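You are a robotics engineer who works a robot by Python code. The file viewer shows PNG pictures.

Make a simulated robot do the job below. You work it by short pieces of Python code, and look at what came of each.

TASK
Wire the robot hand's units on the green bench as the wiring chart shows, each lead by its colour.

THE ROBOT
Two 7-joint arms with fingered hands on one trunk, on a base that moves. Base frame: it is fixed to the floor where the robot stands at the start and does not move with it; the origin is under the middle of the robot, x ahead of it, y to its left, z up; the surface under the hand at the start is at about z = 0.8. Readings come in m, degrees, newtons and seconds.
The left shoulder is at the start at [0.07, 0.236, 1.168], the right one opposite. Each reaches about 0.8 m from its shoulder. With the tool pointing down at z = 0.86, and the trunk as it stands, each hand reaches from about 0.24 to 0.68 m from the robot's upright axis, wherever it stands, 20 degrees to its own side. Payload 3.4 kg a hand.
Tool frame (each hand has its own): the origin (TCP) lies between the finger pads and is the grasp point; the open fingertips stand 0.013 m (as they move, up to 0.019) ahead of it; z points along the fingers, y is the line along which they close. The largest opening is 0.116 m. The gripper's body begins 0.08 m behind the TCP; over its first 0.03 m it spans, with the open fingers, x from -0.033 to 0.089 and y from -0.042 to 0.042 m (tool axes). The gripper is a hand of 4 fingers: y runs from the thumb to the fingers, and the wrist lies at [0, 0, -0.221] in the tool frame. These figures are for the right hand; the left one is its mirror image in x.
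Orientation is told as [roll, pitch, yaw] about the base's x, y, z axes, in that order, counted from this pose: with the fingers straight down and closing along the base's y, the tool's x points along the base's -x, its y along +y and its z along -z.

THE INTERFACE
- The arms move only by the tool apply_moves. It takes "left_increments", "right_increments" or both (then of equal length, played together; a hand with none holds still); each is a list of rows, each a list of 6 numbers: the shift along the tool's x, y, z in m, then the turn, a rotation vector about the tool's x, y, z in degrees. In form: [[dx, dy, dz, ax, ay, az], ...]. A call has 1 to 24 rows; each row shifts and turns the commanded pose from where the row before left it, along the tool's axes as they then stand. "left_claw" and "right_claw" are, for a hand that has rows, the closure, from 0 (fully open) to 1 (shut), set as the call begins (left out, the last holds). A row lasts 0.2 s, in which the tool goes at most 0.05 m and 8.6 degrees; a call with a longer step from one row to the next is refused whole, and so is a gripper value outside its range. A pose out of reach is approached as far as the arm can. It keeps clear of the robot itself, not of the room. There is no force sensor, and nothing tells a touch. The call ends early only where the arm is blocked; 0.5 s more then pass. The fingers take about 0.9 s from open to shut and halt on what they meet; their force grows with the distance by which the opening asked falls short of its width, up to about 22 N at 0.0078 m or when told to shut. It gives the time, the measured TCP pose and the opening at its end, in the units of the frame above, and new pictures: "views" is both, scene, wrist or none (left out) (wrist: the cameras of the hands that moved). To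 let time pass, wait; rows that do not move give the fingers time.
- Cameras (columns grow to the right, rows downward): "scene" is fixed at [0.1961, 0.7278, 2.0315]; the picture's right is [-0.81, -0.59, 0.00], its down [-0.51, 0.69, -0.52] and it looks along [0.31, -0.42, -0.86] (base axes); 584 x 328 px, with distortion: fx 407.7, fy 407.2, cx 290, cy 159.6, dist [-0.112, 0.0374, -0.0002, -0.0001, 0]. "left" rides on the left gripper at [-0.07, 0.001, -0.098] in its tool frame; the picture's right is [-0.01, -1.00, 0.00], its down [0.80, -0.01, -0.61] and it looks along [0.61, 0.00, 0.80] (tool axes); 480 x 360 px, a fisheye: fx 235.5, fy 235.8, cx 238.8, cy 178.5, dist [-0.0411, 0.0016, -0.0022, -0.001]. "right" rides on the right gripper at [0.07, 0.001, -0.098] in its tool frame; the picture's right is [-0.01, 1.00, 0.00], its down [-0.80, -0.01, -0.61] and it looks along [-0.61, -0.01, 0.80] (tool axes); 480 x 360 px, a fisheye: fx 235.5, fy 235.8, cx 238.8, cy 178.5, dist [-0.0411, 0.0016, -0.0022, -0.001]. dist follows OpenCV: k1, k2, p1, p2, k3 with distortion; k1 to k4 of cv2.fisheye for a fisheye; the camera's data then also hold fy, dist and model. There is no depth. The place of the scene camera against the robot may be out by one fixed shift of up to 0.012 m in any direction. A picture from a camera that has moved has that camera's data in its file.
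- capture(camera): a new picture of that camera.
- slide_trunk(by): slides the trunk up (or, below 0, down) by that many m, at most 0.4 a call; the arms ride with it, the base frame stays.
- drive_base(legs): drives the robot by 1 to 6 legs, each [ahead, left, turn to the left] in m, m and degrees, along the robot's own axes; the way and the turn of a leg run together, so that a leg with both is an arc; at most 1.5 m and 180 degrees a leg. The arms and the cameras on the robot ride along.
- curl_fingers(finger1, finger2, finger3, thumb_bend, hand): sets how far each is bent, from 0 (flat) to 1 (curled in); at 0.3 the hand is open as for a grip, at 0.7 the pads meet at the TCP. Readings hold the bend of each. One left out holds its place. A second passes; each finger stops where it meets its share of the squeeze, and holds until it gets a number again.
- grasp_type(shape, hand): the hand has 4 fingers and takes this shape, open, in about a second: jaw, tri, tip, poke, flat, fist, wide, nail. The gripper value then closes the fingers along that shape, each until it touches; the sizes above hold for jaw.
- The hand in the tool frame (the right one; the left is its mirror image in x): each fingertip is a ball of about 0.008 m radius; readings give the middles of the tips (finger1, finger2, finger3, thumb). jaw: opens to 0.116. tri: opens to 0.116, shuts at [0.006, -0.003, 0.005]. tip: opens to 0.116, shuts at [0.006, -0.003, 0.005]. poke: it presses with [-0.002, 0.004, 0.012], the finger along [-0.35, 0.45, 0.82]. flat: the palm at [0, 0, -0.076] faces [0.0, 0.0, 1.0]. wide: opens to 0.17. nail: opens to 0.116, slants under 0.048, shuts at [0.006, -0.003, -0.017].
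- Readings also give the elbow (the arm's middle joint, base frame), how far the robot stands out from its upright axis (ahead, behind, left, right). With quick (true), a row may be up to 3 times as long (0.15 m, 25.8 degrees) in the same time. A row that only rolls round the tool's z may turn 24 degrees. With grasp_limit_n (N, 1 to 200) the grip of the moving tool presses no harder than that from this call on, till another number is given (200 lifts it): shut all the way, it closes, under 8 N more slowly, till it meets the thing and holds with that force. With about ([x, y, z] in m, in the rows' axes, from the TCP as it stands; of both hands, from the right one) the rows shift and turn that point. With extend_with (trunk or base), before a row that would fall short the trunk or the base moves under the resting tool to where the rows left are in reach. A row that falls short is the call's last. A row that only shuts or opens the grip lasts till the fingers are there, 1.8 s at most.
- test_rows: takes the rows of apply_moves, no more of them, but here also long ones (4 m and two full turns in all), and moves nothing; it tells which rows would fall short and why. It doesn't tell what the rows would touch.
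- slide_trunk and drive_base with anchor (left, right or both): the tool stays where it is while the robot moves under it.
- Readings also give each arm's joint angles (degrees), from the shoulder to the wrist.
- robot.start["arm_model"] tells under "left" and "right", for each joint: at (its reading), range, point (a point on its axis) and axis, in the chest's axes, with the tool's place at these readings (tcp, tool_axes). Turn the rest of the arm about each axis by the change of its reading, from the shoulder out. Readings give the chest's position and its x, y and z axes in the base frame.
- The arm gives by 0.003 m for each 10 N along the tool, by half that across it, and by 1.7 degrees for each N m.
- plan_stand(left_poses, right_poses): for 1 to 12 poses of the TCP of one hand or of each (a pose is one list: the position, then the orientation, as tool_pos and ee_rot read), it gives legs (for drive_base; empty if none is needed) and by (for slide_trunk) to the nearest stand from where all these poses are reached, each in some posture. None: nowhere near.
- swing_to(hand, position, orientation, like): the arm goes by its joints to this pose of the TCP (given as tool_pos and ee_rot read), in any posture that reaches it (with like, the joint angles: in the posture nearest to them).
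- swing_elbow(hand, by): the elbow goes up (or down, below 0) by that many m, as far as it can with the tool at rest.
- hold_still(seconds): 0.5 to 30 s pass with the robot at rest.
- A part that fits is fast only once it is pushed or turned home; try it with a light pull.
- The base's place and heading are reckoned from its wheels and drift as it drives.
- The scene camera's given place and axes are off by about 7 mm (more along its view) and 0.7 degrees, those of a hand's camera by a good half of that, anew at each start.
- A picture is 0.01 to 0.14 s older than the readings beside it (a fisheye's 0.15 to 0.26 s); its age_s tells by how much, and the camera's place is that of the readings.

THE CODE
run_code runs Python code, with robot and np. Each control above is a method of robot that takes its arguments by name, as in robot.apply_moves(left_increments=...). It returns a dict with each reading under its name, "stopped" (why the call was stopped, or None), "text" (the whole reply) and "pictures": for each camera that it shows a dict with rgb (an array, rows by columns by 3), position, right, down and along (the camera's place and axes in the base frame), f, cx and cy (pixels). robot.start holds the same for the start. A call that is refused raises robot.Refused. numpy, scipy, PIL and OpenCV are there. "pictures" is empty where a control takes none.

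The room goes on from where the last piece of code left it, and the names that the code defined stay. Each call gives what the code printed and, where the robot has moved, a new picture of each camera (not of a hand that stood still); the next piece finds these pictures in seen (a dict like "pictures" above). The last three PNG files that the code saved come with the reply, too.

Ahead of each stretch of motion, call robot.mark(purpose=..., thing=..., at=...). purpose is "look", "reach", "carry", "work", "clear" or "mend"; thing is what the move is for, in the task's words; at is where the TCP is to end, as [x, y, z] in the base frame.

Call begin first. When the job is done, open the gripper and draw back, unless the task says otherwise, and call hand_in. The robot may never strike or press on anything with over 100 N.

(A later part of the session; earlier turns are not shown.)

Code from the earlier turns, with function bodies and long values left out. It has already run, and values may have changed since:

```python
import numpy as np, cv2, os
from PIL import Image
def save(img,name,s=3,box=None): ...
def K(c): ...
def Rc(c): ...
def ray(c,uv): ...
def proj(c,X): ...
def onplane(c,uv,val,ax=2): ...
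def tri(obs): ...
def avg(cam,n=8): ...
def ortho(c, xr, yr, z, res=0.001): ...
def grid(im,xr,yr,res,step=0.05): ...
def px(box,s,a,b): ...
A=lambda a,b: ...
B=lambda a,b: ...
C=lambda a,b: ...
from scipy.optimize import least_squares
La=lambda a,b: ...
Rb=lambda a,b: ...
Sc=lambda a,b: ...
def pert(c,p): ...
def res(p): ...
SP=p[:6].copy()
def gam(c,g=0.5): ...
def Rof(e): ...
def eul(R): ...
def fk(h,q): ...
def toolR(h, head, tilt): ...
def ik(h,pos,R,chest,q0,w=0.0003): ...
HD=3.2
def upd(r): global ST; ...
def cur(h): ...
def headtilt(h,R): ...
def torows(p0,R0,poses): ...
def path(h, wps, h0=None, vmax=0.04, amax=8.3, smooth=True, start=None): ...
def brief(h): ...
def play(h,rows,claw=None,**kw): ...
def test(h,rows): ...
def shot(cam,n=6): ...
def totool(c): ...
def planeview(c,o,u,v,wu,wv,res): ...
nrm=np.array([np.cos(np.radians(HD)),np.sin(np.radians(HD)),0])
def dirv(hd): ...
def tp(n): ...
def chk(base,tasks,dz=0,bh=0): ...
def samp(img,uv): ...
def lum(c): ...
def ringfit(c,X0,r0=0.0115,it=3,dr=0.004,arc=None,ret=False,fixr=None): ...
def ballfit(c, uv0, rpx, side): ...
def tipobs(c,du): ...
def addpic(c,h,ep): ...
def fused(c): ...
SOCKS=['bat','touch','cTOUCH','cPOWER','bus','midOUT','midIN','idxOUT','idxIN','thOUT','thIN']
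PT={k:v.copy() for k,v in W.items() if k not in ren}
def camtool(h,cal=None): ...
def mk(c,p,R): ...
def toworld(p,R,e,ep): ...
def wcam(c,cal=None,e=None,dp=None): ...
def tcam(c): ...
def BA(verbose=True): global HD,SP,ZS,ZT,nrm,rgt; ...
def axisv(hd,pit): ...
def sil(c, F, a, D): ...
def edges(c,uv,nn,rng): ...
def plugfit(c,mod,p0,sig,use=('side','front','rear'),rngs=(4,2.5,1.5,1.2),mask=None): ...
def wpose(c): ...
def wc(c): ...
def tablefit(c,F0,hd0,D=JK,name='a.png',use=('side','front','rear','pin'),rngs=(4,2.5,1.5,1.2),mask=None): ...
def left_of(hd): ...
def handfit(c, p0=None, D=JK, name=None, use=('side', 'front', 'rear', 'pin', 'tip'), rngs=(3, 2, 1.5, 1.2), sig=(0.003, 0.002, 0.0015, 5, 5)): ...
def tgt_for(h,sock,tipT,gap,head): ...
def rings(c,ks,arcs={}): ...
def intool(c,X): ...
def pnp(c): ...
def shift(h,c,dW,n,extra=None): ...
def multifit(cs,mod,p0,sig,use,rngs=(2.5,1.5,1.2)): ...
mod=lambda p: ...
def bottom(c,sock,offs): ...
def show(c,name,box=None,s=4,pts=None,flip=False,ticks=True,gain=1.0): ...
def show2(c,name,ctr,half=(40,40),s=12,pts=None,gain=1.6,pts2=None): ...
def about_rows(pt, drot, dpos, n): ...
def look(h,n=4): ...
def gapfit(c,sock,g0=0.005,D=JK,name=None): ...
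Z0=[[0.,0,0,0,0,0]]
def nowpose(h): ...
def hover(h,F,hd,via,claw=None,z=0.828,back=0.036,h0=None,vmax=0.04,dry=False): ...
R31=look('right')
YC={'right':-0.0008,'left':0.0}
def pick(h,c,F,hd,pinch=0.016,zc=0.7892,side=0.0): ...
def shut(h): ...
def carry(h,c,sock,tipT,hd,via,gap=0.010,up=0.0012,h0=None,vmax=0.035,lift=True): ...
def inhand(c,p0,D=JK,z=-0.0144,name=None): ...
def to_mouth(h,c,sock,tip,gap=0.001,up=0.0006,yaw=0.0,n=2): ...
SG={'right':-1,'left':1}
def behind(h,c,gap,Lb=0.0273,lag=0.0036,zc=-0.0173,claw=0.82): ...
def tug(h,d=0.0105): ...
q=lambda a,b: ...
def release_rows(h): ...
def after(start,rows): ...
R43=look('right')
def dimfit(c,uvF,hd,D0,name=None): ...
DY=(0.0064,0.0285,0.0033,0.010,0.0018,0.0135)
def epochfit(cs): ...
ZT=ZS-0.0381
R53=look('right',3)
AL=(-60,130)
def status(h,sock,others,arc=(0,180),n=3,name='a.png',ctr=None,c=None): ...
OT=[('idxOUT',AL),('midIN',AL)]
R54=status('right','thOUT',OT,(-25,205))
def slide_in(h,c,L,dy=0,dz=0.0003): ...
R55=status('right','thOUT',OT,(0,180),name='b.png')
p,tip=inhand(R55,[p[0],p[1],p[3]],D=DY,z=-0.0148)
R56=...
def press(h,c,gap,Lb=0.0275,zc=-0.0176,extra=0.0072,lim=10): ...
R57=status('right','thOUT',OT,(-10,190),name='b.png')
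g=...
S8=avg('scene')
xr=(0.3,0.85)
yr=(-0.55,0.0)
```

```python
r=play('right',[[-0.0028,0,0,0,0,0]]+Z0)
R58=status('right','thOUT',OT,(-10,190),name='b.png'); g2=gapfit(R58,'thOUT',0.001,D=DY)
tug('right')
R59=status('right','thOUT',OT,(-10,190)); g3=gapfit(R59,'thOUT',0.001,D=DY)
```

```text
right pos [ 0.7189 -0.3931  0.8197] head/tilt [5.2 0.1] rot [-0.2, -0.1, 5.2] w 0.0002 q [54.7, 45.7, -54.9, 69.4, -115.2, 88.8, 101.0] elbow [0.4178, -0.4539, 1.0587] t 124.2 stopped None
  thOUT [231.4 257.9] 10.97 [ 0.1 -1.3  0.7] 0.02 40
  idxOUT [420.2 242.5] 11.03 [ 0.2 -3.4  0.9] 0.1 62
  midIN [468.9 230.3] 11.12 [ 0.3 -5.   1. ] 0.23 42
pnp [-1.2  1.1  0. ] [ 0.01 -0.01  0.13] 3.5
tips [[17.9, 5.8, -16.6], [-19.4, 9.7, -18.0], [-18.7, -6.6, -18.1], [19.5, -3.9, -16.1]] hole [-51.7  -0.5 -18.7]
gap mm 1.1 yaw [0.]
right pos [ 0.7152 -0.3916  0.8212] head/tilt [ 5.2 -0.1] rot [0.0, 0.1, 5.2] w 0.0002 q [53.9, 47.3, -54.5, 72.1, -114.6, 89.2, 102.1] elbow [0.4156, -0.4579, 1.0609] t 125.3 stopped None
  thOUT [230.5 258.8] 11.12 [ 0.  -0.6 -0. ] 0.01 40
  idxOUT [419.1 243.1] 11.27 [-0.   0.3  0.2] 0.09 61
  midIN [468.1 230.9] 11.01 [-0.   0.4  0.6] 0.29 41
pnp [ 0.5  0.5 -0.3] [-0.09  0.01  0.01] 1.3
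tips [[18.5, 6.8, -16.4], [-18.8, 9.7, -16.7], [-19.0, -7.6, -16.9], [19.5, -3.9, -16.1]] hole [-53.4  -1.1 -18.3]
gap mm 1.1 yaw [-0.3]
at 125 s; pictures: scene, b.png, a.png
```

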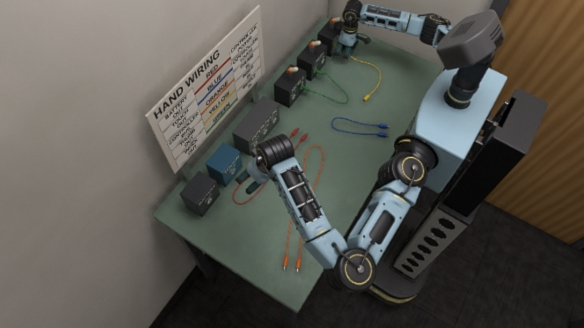

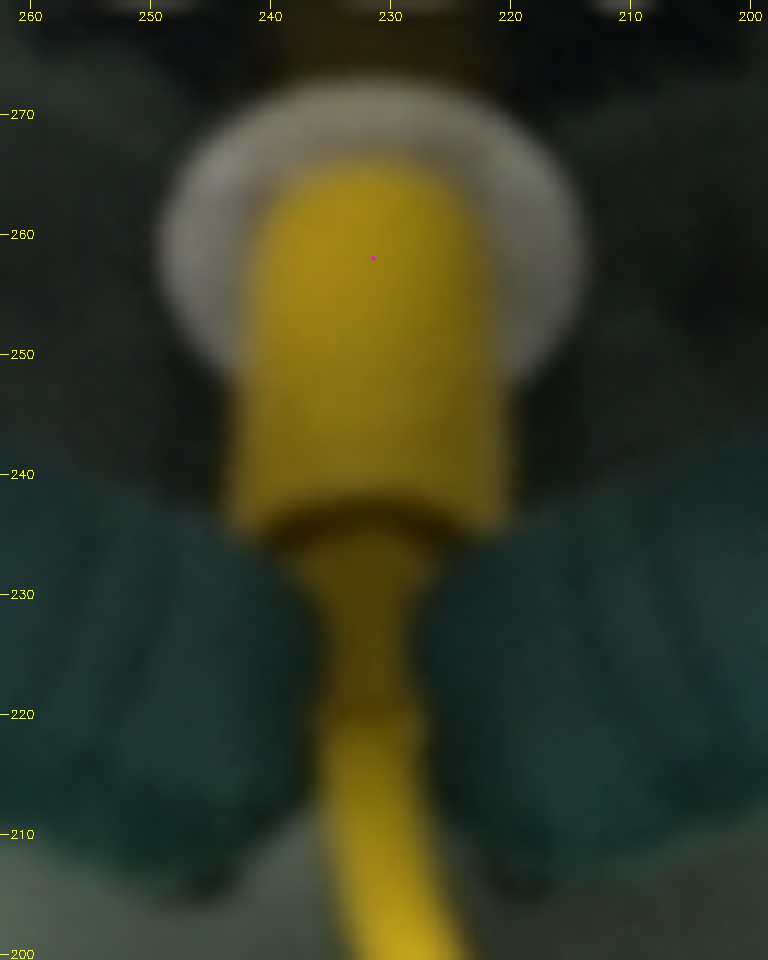

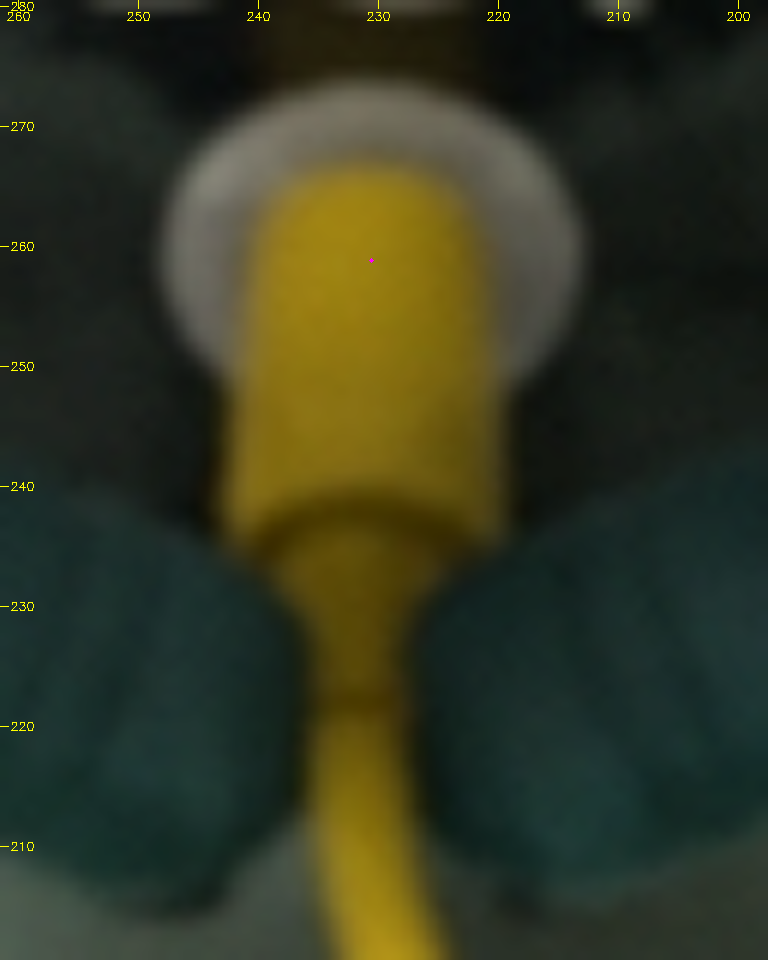

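```python
def chroma(img,col):
    f=img.astype(float)+4; s=f.sum(2); r,g,b=f[...,0]/s,f[...,1]/s,f[...,2]/s
    v={'yellow':(r+g)/2-b-0.05,'green':g-(r+b)/2-0.08,'red':r-(g+b)/2,'orange':r-b-0.03,'blue':b-(r+g)/2+0.02}[col]
    return np.clip(v/0.15,0,1)
def findplug(c,F0,hd0,col,Lb=0.028,rb=0.0062,rad=0.014):
    w=wc(c); best=None; res=0.0004
    T=-np.ones((int(0.044/res),int(0.022/res)),np.float32)*0.7; i0,j0=np.array(T.shape)//2; a=int(Lb/2/res)+8; b=int(rb/res); T[i0-a:i0+a,j0-b:j0+b]=1
    T[i0+a:,j0-9:j0+9]=0
    for hd in hd0+np.arange(-16,17,2.):
        o=np.array(F0)-Lb/2*dirv(hd0); o[2]=ZT+rb; u=-left_of(hd); v=-dirv(hd)
        im=planeview(w,o,u,v,0.022+2*rad,0.044+2*rad,res); m=cv2.matchTemplate(chroma(im,col).astype(np.float32),T,cv2.TM_CCORR)
        j=np.unravel_index(m.argmax(),m.shape)
        if best is None or m.max()>best[0]: best=(m.max(),o+u*(j[1]*res-rad)+v*(j[0]*res-rad)+Lb/2*dirv(hd),hd)
    print('found',round(best[0]),best[1].round(4),best[2]); return best[1],best[2]
print(findplug(R43,[0.5494,0.3873,0.806],88,'yellow'),findplug(R31,[0.4245,-0.2985,0.806],183,'green'))
robot.mark(purpose="clear",thing="yellow lead's first plug",at=[0.70,-0.39,0.85])
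r=play('right',release_rows('right'),claw=0.78)
F=np.array([0.538,-0.233,0.806])
rows,tg=hover('right',F,86,[([0.66,-0.37,0.885],15,0)],h0=5,z=0.824)
robot.mark(purpose="reach",thing="yellow lead's second plug",at=list(tg))
r=play('right',rows)
R60=look('right'); F,hd=findplug(R60,F,86,'yellow'); F,hd=tablefit(R60,F,hd,D=DY,name='a.png'); print(intool(R60,F)*1000)
```

```text
found 2115 [0.5523 0.3788 0.8068] 88.0
found 2186 [ 0.4255 -0.3017  0.8068] 183.0
(array([0.55230489, 0.37879344, 0.80680455]), np.float64(88.0)) (array([ 0.42546638, -0.30165375,  0.80680455]), np.float64(183.0))
right pos [ 0.7035 -0.3947  0.8489] head/tilt [ 5.2 -0.2] rot [-0.1, 0.2, 5.2] w 0.0252 q [54.3, 50.8, -53.2, 78.1, -112.8, 92.5, 104.2] elbow [0.4041, -0.4709, 1.0691] t 127.5 stopped None
12 rows
every row is in reach
right fingertips at the last pose, as now bent (base frame): [[0.512, -0.289, 0.84], [0.516, -0.251, 0.84], [0.557, -0.254, 0.84], [0.554, -0.292, 0.84]]
right pos [ 0.5336 -0.272   0.821 ] head/tilt [85.9  0.4] rot [-0.3, -0.4, 85.9] w 0.0252 q [44.5, 66.0, -64.5, 126.3, -114.0, 86.1, 60.9] elbow [0.3449, -0.5099, 1.074] t 130.2 stopped None
found 2297 [ 0.5367 -0.2341  0.8068] 86.0
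plug [ 0.5365 -0.2355 85.561 ] [1.000e-04 2.000e-04 3.264e-01]
[-32.41085499  -0.20868212  14.40709672]
at 130 s; pictures: scene, right, a.png
```

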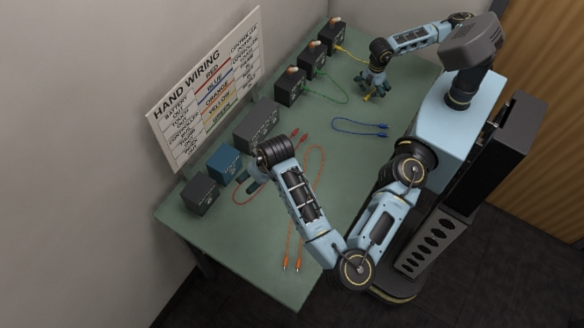

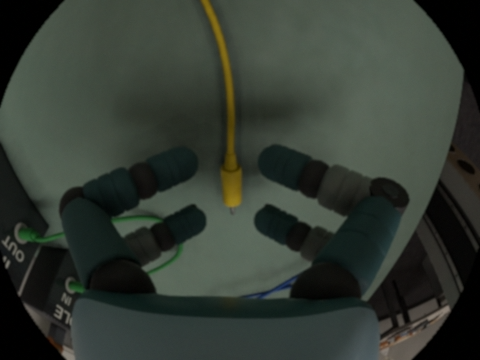

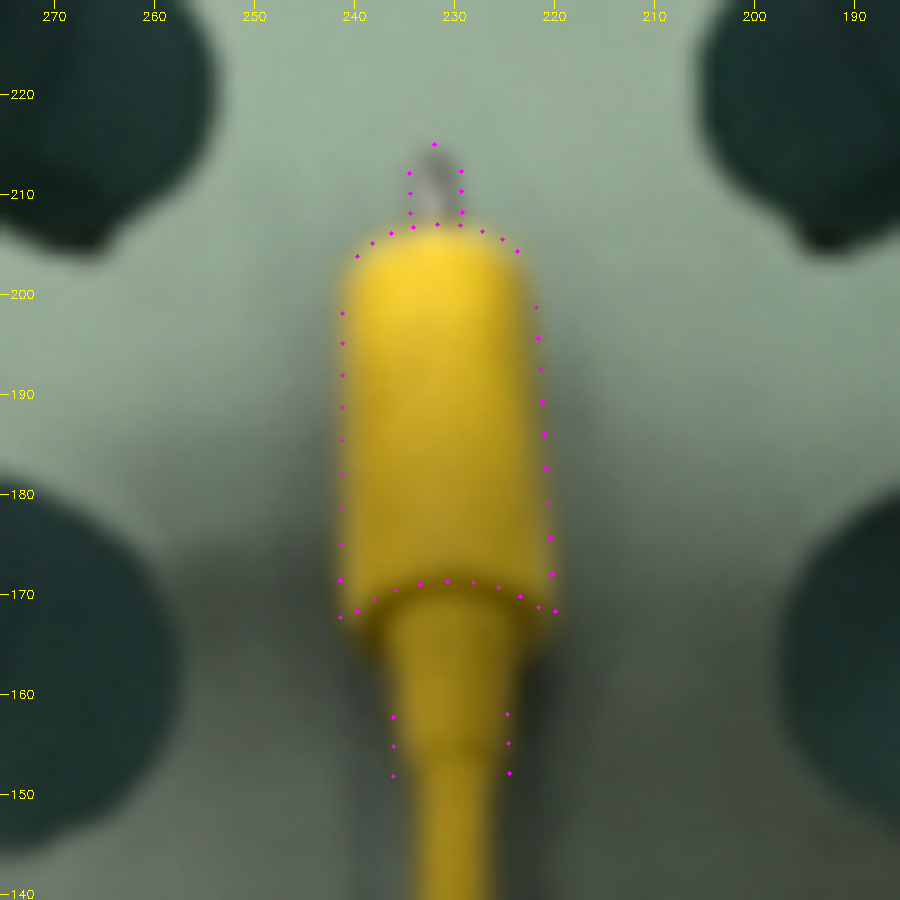

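```python
def grab(h,c,F,hd,D,col,side=0.0,pinch=0.016,name='b.png',zc=0.7892):
    d=pick(h,c,F,hd,side=side,pinch=pinch,zc=zc)
    F,hd=findplug(d,F,hd,col,Lb=D[1],rb=D[0],rad=0.008); F,hd=tablefit(d,F,hd,D=D,name=name); it=intool(d,F); print('before shut',(it*1000).round(1))
    assert abs(it[1])<0.005 and 0.0295<abs(it[0])<0.042
    d=shut(h); F,hd=tablefit(d,F+left_of(hd)*0-wpose(d)[1][:,1]*(it[1]-YC[h]),hd,D=D,name=name,use=('side','front')); it=intool(d,F)
    yaw=(hd-headtilt(h,wpose(d)[1])[0]+180)%360-180; print('held',(it*1000).round(1),'yaw',round(yaw,1))
    return d,it,yaw
R61,it,yaw=grab('right',R60,F,hd,DY,'yellow')
tipT=np.array([it[0]-0.0135,it[1]+0.0135*np.sin(np.radians(yaw)),-0.0148])
rows,tg=carry('right',R61,'idxIN',tipT,HD-np.clip(yaw,-3,3)*0.6,[([0.585,-0.275,0.85],45,0)],vmax=0.03)
robot.mark(purpose="carry",thing="yellow lead's second plug to INDEX IN",at=list(tg))
r=play('right',rows)
R62=look('right',3); w=wc(R62)
show(R62,'a.png',(0,140,480,320),3,flip=True,gain=1.8,pts=proj(w,[PT[k] for k in SOCKS]))
p,tip=inhand(R62,[-it[0],it[1],yaw],D=DY,z=-0.0148,name='c.png')
```

```text
right pos [ 0.5327 -0.2749  0.7917] head/tilt [84.6 -0.3] rot [0.0, 0.3, 84.6] w 0.0255 q [41.5, 64.4, -67.3, 122.7, -118.6, 82.4, 61.2] elbow [0.3446, -0.5073, 1.0669] t 131.5 stopped None
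down [[0.0191, 0.0211, -0.0166], [-0.0196, 0.0204, -0.0179], [-0.0192, -0.0213, -0.0171], [0.02, -0.0211, -0.0167]] [ 0.5329 -0.2718  0.7913]
found 2463 [ 0.5373 -0.2355  0.807 ] 85.56098566746368
plug [ 0.5361 -0.2381 87.163 ] [1.000e-04 2.000e-04 3.568e-01]
before shut [-33.8  -0.3 -15.9]
right pos [ 0.5335 -0.2743  0.7918] head/tilt [84.8 -0.4] rot [-0.1, 0.4, 84.8] w 0.0001 q [41.7, 64.1, -67.3, 122.6, -118.7, 82.8, 61.3] elbow [0.3434, -0.509, 1.0676] t 133.0 stopped None
shut [[0.0191, 0.0081, -0.0161], [-0.0185, 0.0136, -0.017], [-0.019, -0.0125, -0.0171], [0.019, -0.0058, -0.0168]] [ 0.5334 -0.2709  0.792 ]
plug [ 0.5361 -0.2358 85.658 ] [2.00e-04 2.00e-04 5.76e-01]
held [-35.1   0.3 -15.2] yaw 0.5
17 rows
every row is in reach
right fingertips at the last pose, as now bent (base frame): [[0.687, -0.284, 0.842], [0.725, -0.276, 0.844], [0.726, -0.303, 0.843], [0.688, -0.298, 0.842]]
right pos [ 0.7063 -0.2907  0.8257] head/tilt [2.5 0.1] rot [0.1, -0.1, 2.5] w 0.0 q [54.0, 40.1, -57.0, 80.6, -117.5, 92.4, 119.3] elbow [0.4316, -0.4313, 1.0464] t 136.7 stopped None
in hand [ 35.2  -0.1 -14.8] [0.4 0. ] sd [0.2 0.1 0. ] [0.4 0. ] tip [-48.7   0.  -14.8]
at 137 s; pictures: scene, right, b.png, a.png, c.png
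```

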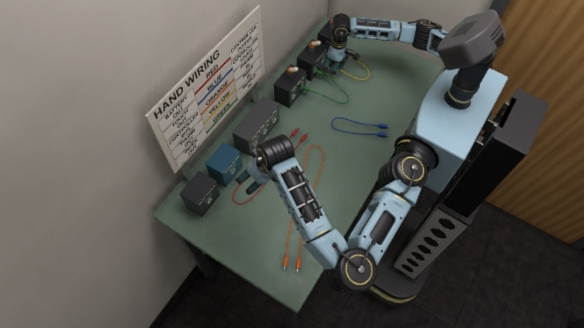

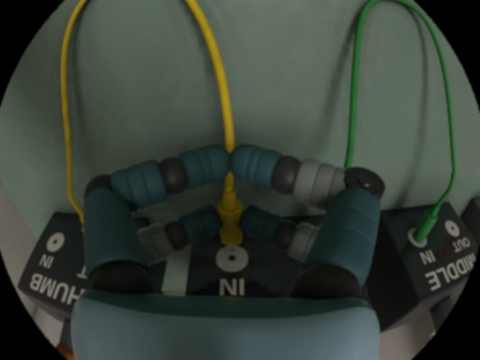

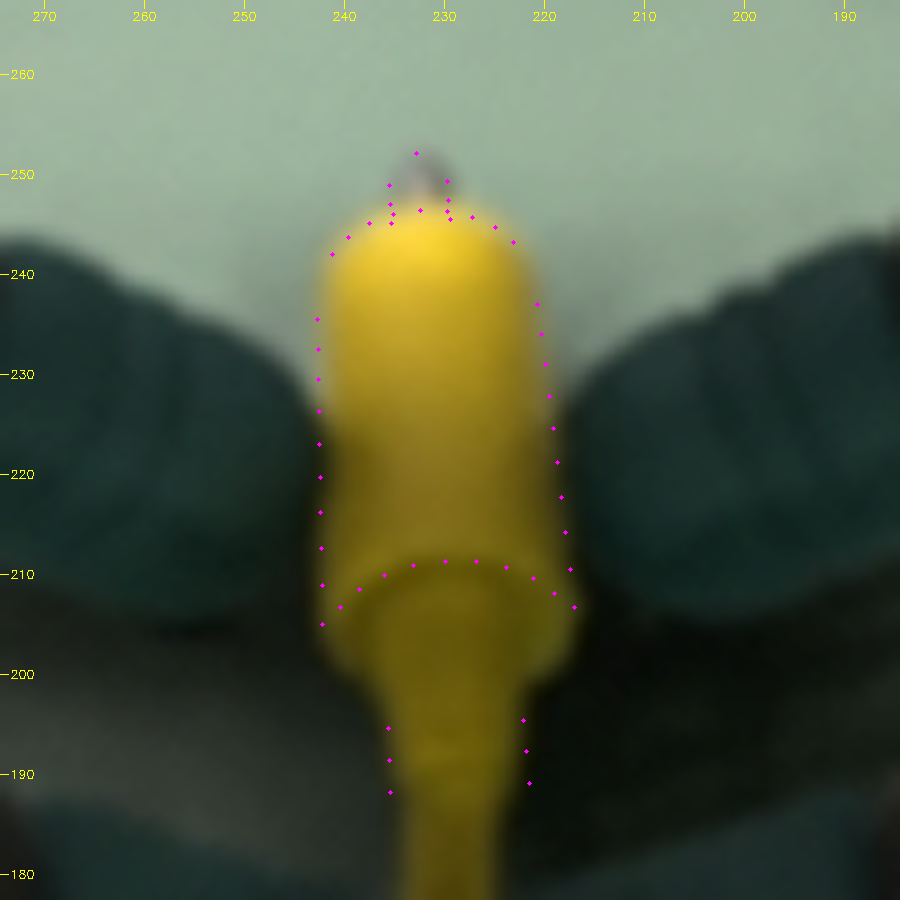

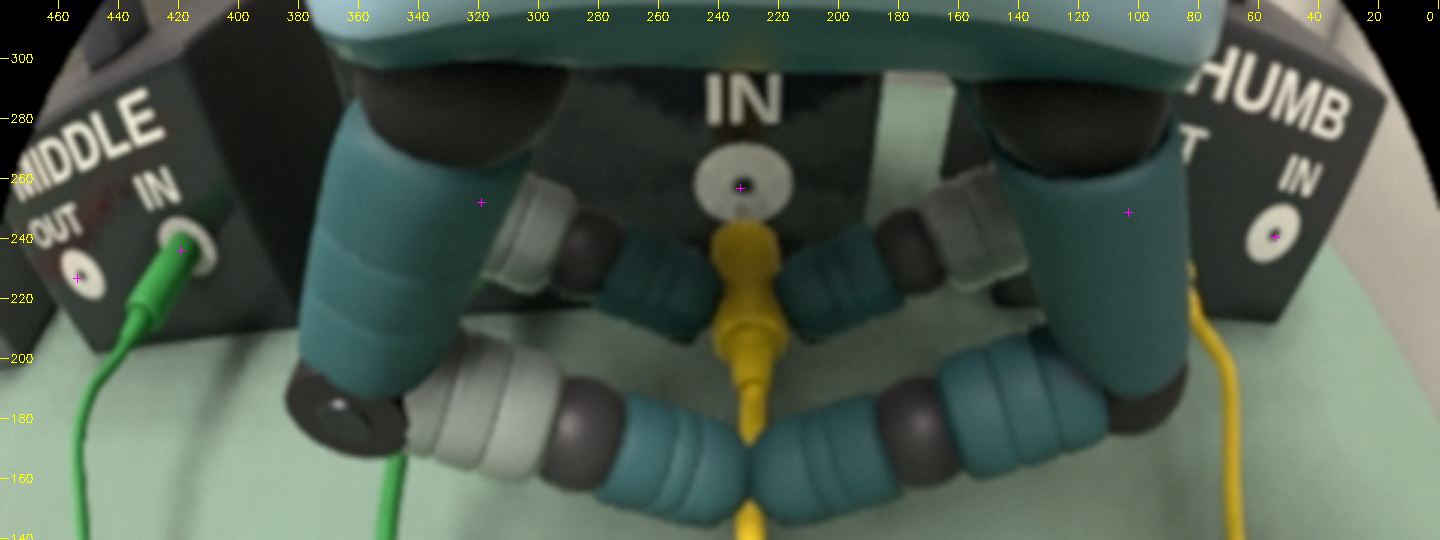

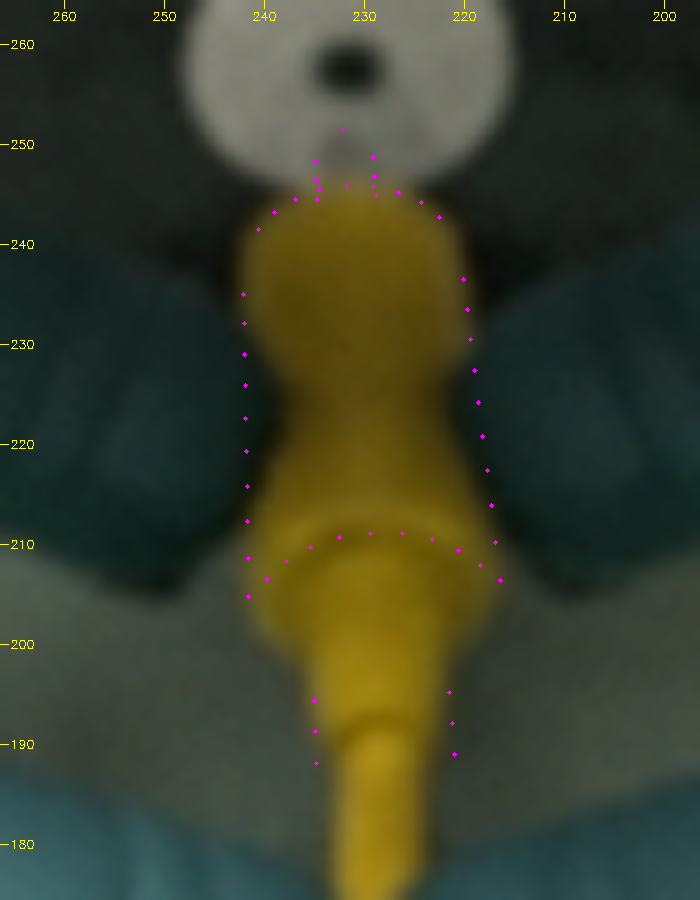

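```python
OT=[('midIN',AL),'midOUT','thIN']
status('right','idxIN',OT,(-40,220),c=R62,name=None)
tip[2]=-0.0146
robot.mark(purpose="work",thing="yellow lead's second plug into INDEX IN",at=list(PT['idxIN']-0.042*nrm-[0,0,0.0145]))
r=play('right',to_mouth('right',R62,'idxIN',tip,gap=0.0015,up=0.0005))
R63=status('right','idxIN',OT,(-25,205),name='c.png'); p,tip=inhand(R63,[p[0],p[1],p[3]],D=DY,z=-0.0146)
e=R63['hole']-tip; print('err',e*1000)
if abs(e[1])<0.0009 and -0.0005<e[2]<0.0016 and -0.004<e[0]<0.001:
    slide_in('right',R63,0.0098-e[0],dy=float(e[1]),dz=float(e[2]-0.0006))
    R64=status('right','idxIN',OT,(0,180),name='b.png'); g=gapfit(R64,'idxIN',0.007,D=DY); p,tip=inhand(R64,[p[0],p[1],p[3]],D=DY,z=-0.0146)
    if g<0.0095 and abs(p[0]+g+R64['hole'][0])<0.003:
        behind('right',R64,g,Lb=0.0272,lag=0.0052,zc=-0.0174)
        R65=status('right','idxIN',OT,(-10,190)); g=gapfit(R65,'idxIN',g,D=DY)
```

```text
idxIN [231.6 257.9] 10.89 [ 0.  -0.8  1.1] 0.0 51
  midIN [417.2 237.1] 11.08 [ 0.2 -3.2  0.6] 0.08 62
  midOUT [451.9 227.9] 11.29 [ 0.2 -4.3  0.7] 0.17 71
  thIN [ 54.9 241.6] 11.08 [-0.1  1.5  1.2] 0.1 75
pnp [-1.9  0.7  0.2] [ 0.1  -0.01  0.04] 5.1
tips [[19.5, 8.4, -16.4], [-18.2, 12.2, -17.7], [-18.6, -12.3, -18.1], [18.5, -5.6, -17.5]] hole [-60.1  -0.7 -13.1]
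to mouth [-9.9 -0.8  1. ]
right pos [ 0.7144 -0.2904  0.8258] head/tilt [2.5 0.1] rot [0.1, -0.1, 2.5] w 0.0 q [55.1, 38.4, -57.3, 77.3, -117.8, 92.1, 117.8] elbow [0.4405, -0.4248, 1.049] t 137.5 stopped None
  idxIN [231.8 252. ] 10.92 [ 0.  -0.2  2. ] 0.02 40
  midIN [422.8 231.5] 11.0 [ 0.1 -2.5  1.8] 0.09 60
  midOUT [456.7 222.6] 11.24 [ 0.2 -3.7  1.7] 0.11 72
  thIN [ 49.5 235.7] 11.19 [-0.1  1.1  1.9] 0.09 77
pnp [-1.4  0.2 -0.9] [0.08 0.02 0.1 ] 4.0
tips [[19.5, 8.4, -16.4], [-18.2, 12.2, -17.7], [-18.6, -12.3, -18.1], [18.5, -5.6, -17.5]] hole [-51.1  -0.3 -14.3]
in hand [ 35.2  -0.1 -14.6] [ 0.3 -0. ] sd [0.2 0.1 0. ] [0.4 0. ] tip [-48.7  -0.  -14.6]
err [-2.40296035 -0.28529046  0.30334664]
right pos [ 0.7246 -0.2907  0.8257] head/tilt [2.5 0.3] rot [0.2, -0.3, 2.5] w 0.0 q [56.5, 36.4, -57.6, 73.3, -118.2, 91.6, 116.0] elbow [0.4434, -0.418, 1.0489] t 138.7 stopped None
  idxIN [232.8 241.9] 10.82 [ 0.  -0.1  1.2] 0.01 33
  midIN [428.6 222.5] 11.07 [ 0.1 -2.1  0.9] 0.1 61
  midOUT [461.8 214.8] 11.23 [ 0.2 -3.2  1.1] 0.15 71
  thIN [ 44.9 227.1] 11.15 [-0.1  1.3  0.7] 0.11 78
pnp [-1.2  0.1 -0. ] [ 0.01 -0.01  0.06] 2.4
tips [[19.5, 8.4, -16.4], [-18.2, 12.2, -17.7], [-18.6, -12.3, -18.1], [18.5, -5.6, -17.5]] hole [-40.9   0.7 -13.7]
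gap mm 6.3 yaw [1.1]
in hand [ 33.5   0.3 -14.6] [ 1.1 -0. ] sd [0.2 0.2 0. ] [0.6 0. ] tip [-47.    0.6 -14.6]
right pos [ 0.703  -0.2907  0.8204] head/tilt [2.5 0.3] rot [0.2, -0.3, 2.5] w 0.0212 q [53.3, 40.6, -57.2, 81.5, -117.8, 91.8, 119.7] elbow [0.4279, -0.4327, 1.0481] t 139.9 stopped None
  idxIN [231.4 261.5] 11.24 [ 0.  -0.5 -2.8] 0.09 47
  midIN [419.2 239.9] 11.45 [-0.1  1.8 -2.7] 0.08 64
  midOUT [453.9 230.3] 11.58 [-0.1  2.3 -2.4] 0.18 72
  thIN [ 52.8 243.2] 11.47 [ 0.2 -3.4 -3.4] 0.14 79
pnp [2.  0.4 1.6] [-0.06 -0.03  0.07] 7.7
tips [[19.1, 19.0, -17.1], [-19.0, 18.6, -17.7], [-18.7, -18.1, -18.0], [18.6, -17.6, -18.2]] hole [-59.5  -0.8 -16.5]
gap mm 5.8 yaw [1.4]
at 140 s; pictures: scene, right, c.png, b.png, a.png
```

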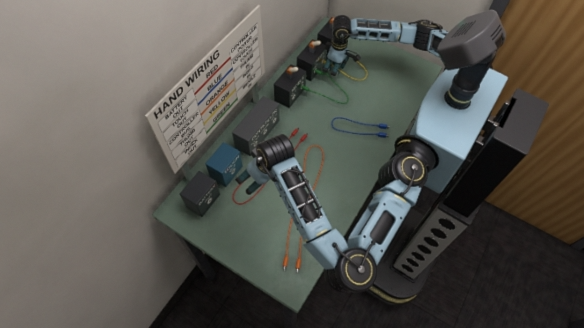

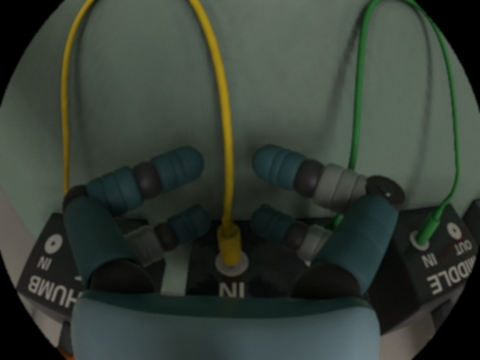

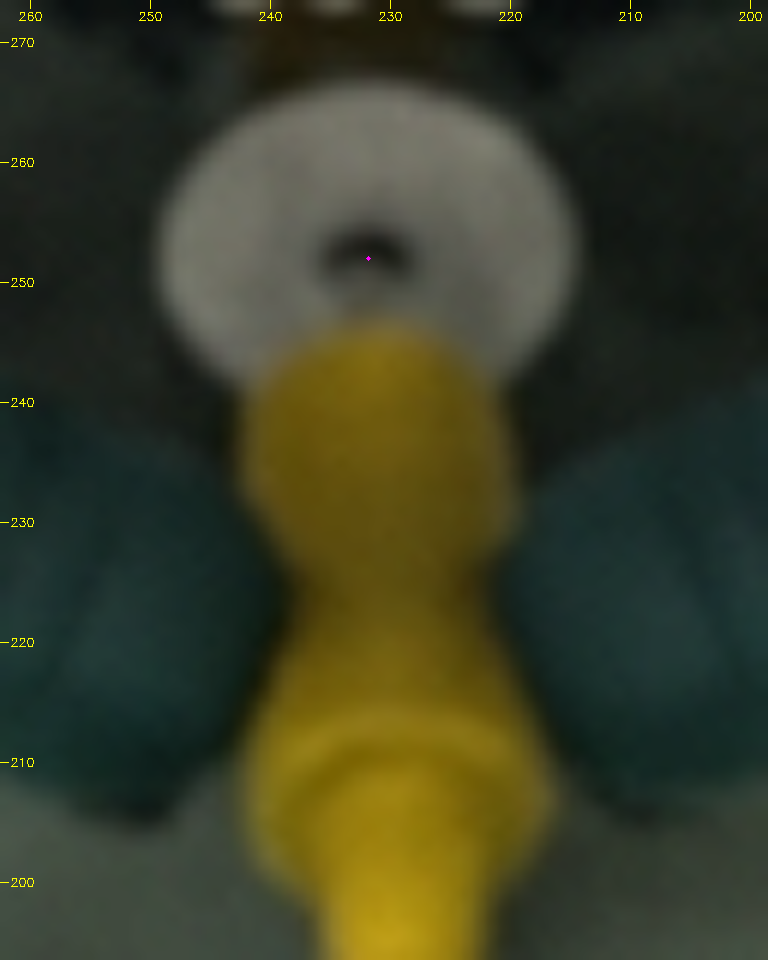

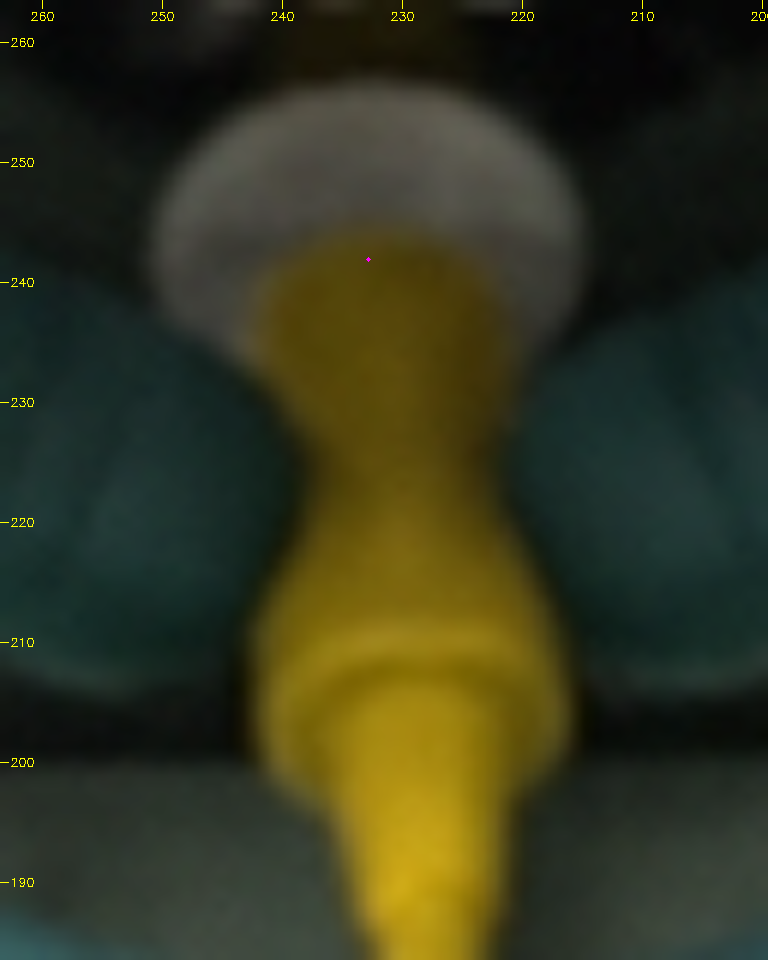

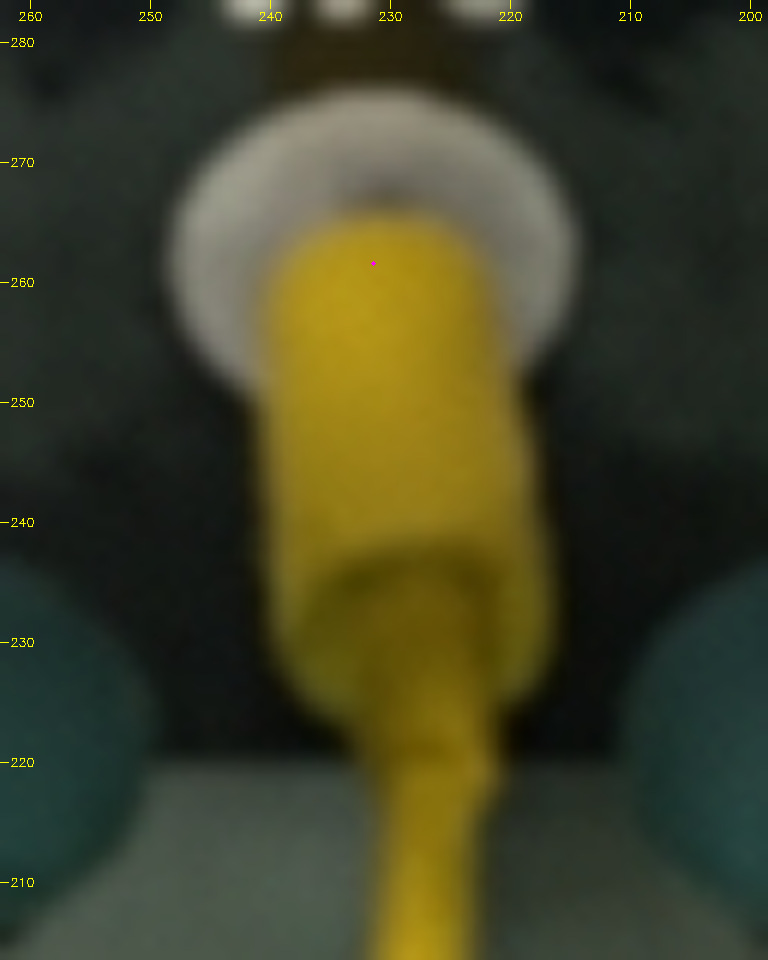

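```python
press('right',R65,g,Lb=0.0268,extra=0.0075)
R66=status('right','idxIN',OT,(-10,190),name='b.png'); g=gapfit(R66,'idxIN',0.001,D=DY)
if g<0.0014:
    tug('right')
    R67=status('right','idxIN',OT,(-10,190)); g=gapfit(R67,'idxIN',0.001,D=DY)
```

```text
centre by [ 0.3 -0.   1.1]
right pos [ 0.7015 -0.2903  0.8216] head/tilt [2.5 0.2] rot [0.2, -0.2, 2.5] w 0.0 q [53.2, 40.6, -57.2, 81.6, -117.7, 91.8, 119.8] elbow [0.4274, -0.4326, 1.0446] t 141.3 stopped None
right pos [ 0.7093 -0.2898  0.8217] head/tilt [2.5 0.2] rot [0.2, -0.2, 2.5] w 0.0 q [54.6, 38.4, -57.6, 77.5, -118.0, 91.6, 118.1] elbow [0.4348, -0.422, 1.0486] t 142.6 stopped None
  idxIN [230.7 258.8] 11.06 [ 0.  -0.8  0.3] 0.01 37
  midIN [422.8 236.7] 11.16 [-0.   0.1  0.1] 0.09 61
  midOUT [457.1 227.1] 11.44 [-0.   0.2  0.2] 0.21 71
  thIN [ 49.  240.5] 11.39 [ 0.1 -2.2 -0.1] 0.1 76
pnp [ 0.7  0.7 -0.6] [0.01 0.02 0.06] 2.2
tips [[19.4, 7.5, -15.8], [-18.1, 7.9, -18.0], [-19.0, -8.4, -18.0], [18.6, -5.1, -15.7]] hole [-53.8  -1.  -17.9]
gap mm 1.1 yaw [0.]
right pos [ 0.7068 -0.29    0.8215] head/tilt [ 2.5 -0.1] rot [0.2, 0.1, 2.5] w 0.0 q [53.8, 39.9, -57.3, 80.2, -117.7, 92.0, 119.2] elbow [0.4299, -0.4293, 1.0459] t 143.9 stopped None
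  idxIN [230.8 262.1] 10.98 [ 0.  -0.4 -0.2] 0.0 40
  midIN [420.4 239.6] 11.29 [ 0.  -0.6 -0.5] 0.09 60
  midOUT [455.  229.9] 11.44 [ 0.1 -1.1 -0.2] 0.18 70
  thIN [ 51.2 243.4] 11.31 [ 0.  -0.9 -0.7] 0.1 76
pnp [0.  0.4 0.4] [ 0.01 -0.01  0.08] 1.4
tips [[19.0, 8.0, -15.9], [-18.1, 7.9, -18.0], [-19.0, -8.4, -18.0], [18.6, -5.1, -15.7]] hole [-57.8  -1.2 -17.9]
gap mm 1.0 yaw [-0.1]
at 144 s; pictures: scene, right, b.png, a.png
```

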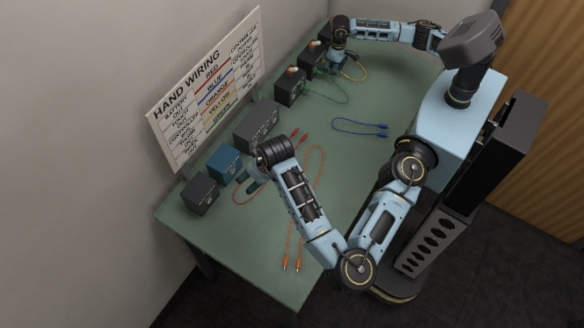

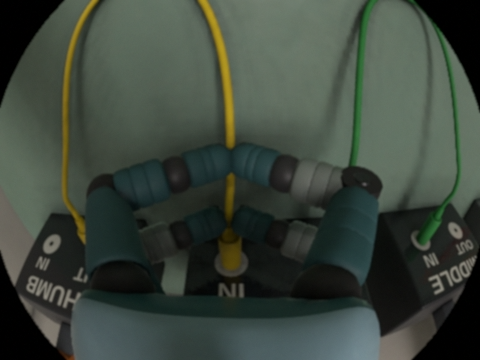

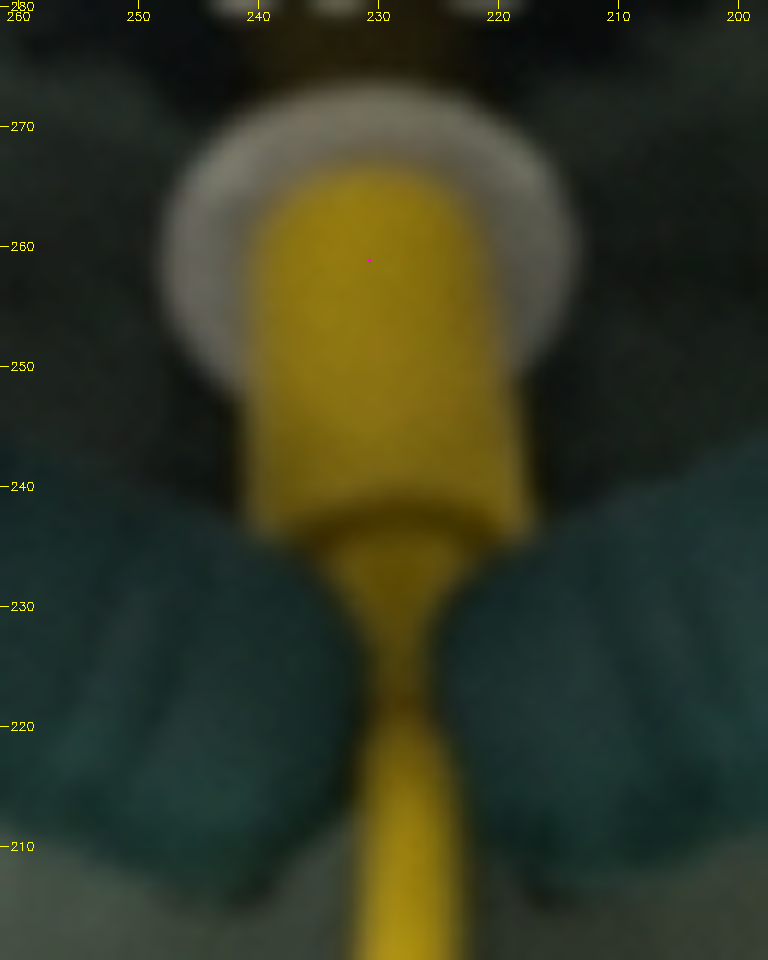

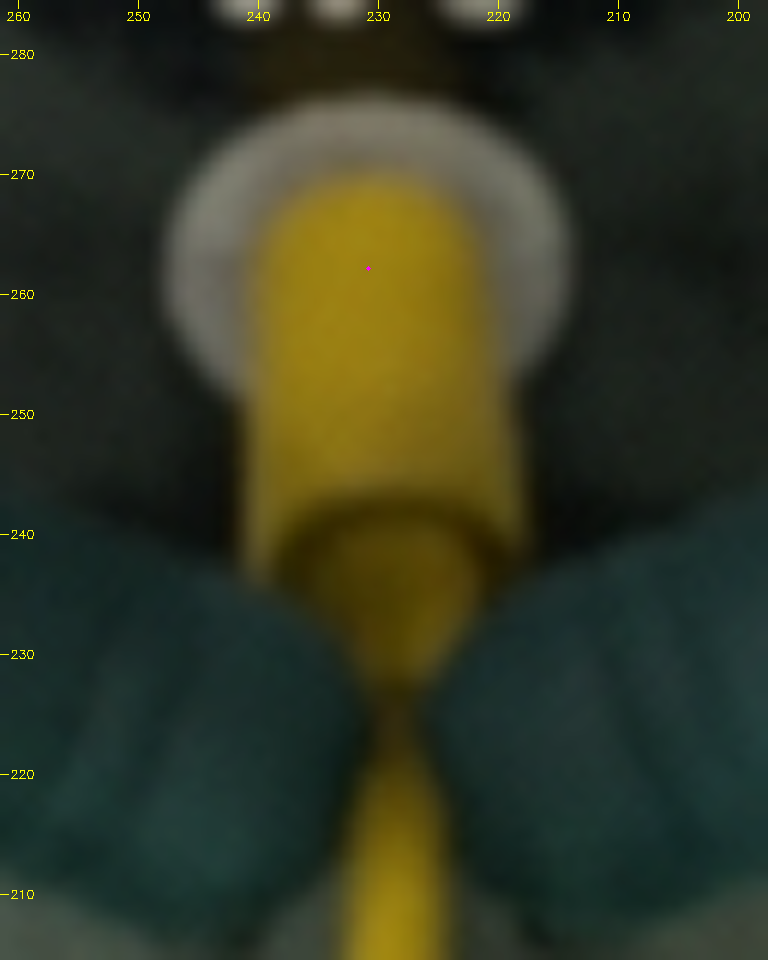

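```python
show(R60,'a.png',(330,150,430,260),9,flip=True,gain=2.0)
show(R60,'b.png',(40,150,140,260),9,flip=True,gain=2.0)
L8=look('left'); rings(L8,['bat','touch','cTOUCH','cPOWER','bus']); pnp(L8)
show(L8,'c.png',(370,150,450,260),9,flip=True,gain=1.6)
print(PT['red1'])
```

```text
bat [302.7 110.1] 11.26 [ 0.  -0.1 -1.2] 0.2 87
  touch [224.  120.6] 11.3 [ 0.  -0.5 -0.6] 0.31 68
  cTOUCH [155.5 133.5] 11.14 [ 0.1 -1.2 -1.4] 0.49 54
  cPOWER [130.  139.7] 11.13 [ 0.  -0.5 -0.7] 0.41 57
  bus [108.4 145.1] 11.52 [ 0.1 -1.1 -1.5] 0.46 55
pnp [0.3 0.2 0.3] [-0.   -0.05  0.03] 0.9
[0.66856107 0.04940821 0.8086455 ]
at 144 s; pictures: a.png, b.png, c.png
```

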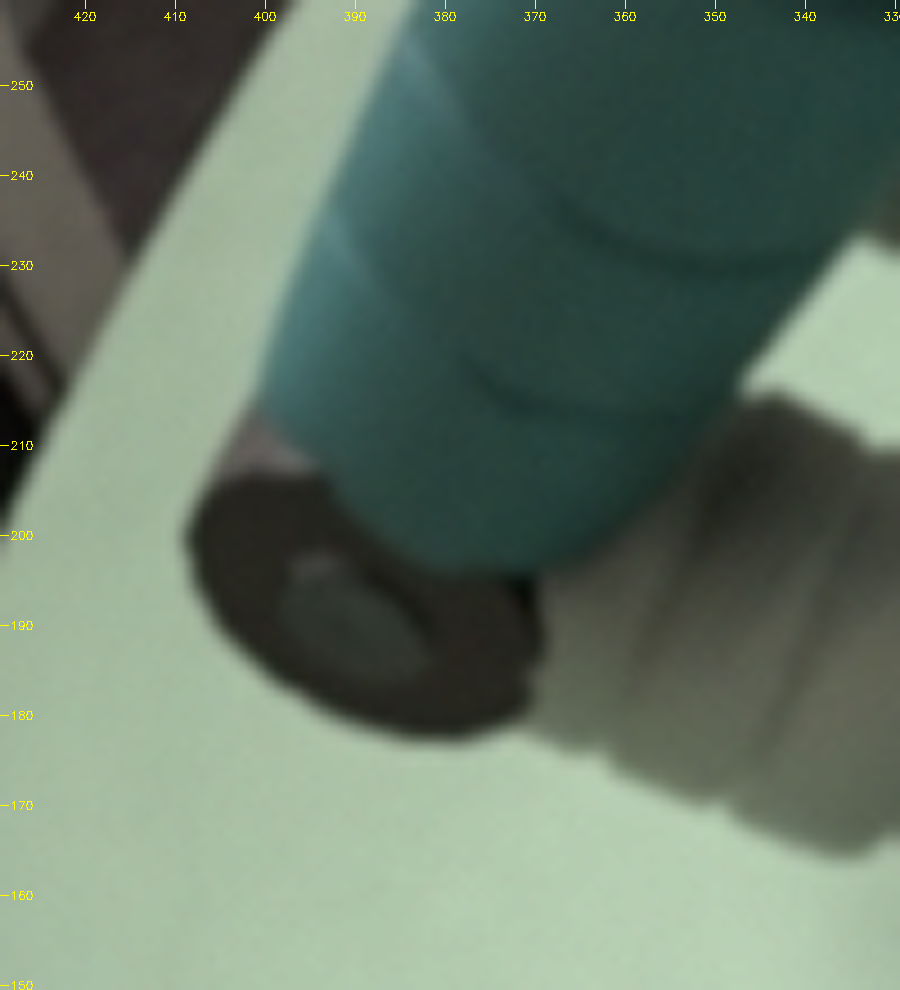

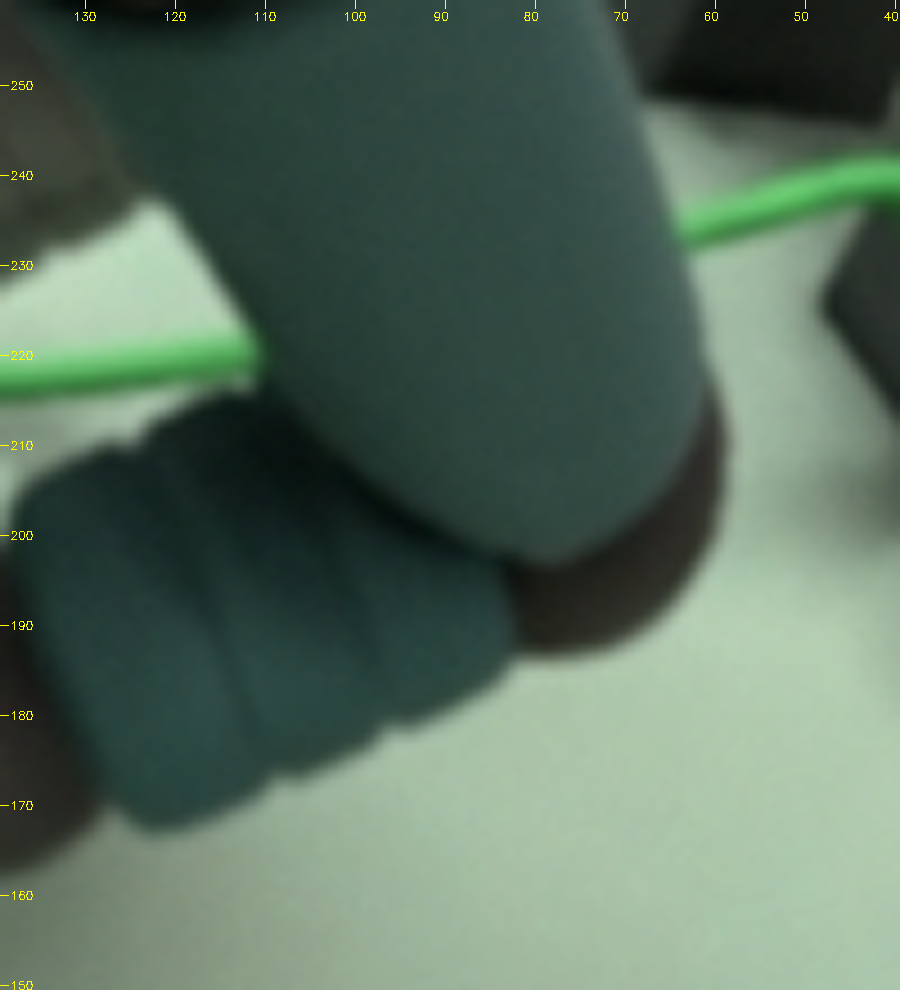

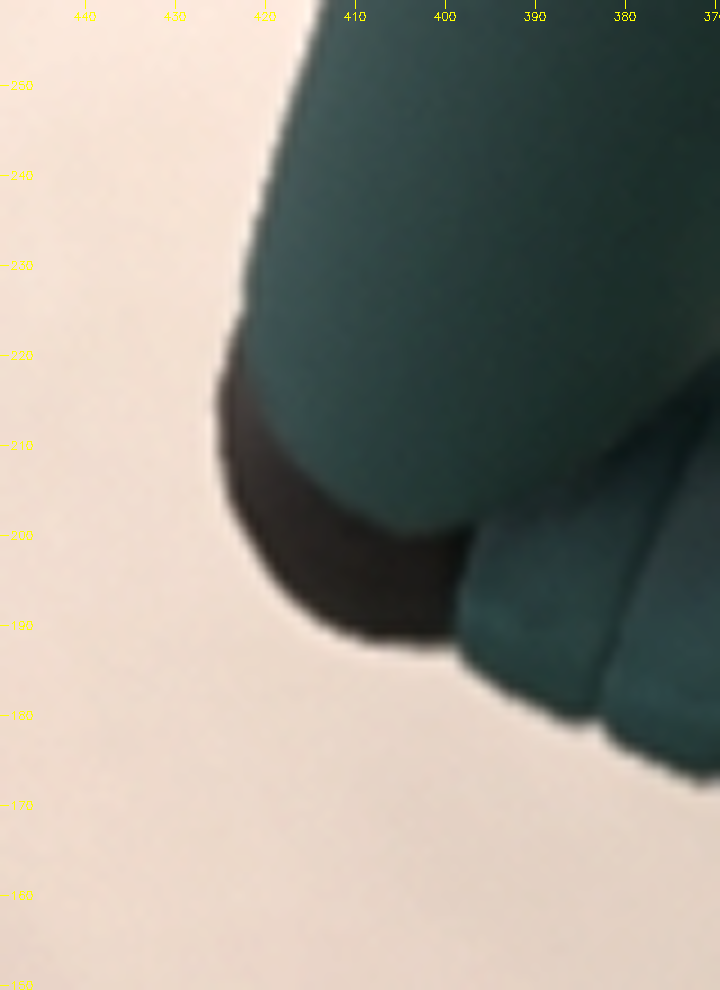

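```python
t=tcam(R60)
for x in(0.026,0.028): print(onplane(t,[(408.8,199),(388.5,192),(369.5,188),(381,177.3)],x,0).round(4).tolist())
# thumb knuckle as a ball with its centre in the plane x=0.019
for c,pts,x in((R60,[(58.7,209),(61,198),(67,190.5),(77,186.5),(60.5,218)],0.019),(L8,[(425.3,212),(423.5,202),(418,193.5),(410,188.7),(402,187.5),(423,222)],-0.019)):
    t=tcam(c); d=ray(t,pts)
    f=lambda p:np.r_[(np.linalg.norm(np.cross(np.array([x,p[0],p[1]])-t['position'],d),axis=1)-p[2])*1000,(p[2]-0.009)*300]
    print(least_squares(f,[-0.06,-0.045,0.009]).x.round(4))
S9=avg('scene'); xr=(0.3,0.85);yr=(-0.3,0.55)
Image.fromarray(grid(ortho(pert(S9,SP),xr,yr,ZT+.006,0.0007),xr,yr,0.0007)).save('a.png')
print(findplug(L8,[0.669,0.035,0.806],-90,'red',rad=0.01),findplug(L8,[0.630,0.035,0.806],-90,'red',rad=0.01))
```

```text
[[0.026, 0.0672, -0.0519], [0.026, 0.0592, -0.0474], [0.026, 0.0515, -0.0447], [0.026, 0.0604, -0.0386]]
[[0.028, 0.0646, -0.0539], [0.028, 0.057, -0.0496], [0.028, 0.0496, -0.0471], [0.028, 0.0581, -0.0412]]
[-0.0587 -0.0478  0.0092]
[-0.0596 -0.0482  0.009 ]
found 1542 [0.6714 0.0298 0.8068] -90.0
found 1607 [0.6312 0.0314 0.8068] -90.0
(array([0.6714    , 0.0298    , 0.80680455]), np.float64(-90.0)) (array([0.6312    , 0.0314    , 0.80680455]), np.float64(-90.0))
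at 144 s; pictures: a.png
```

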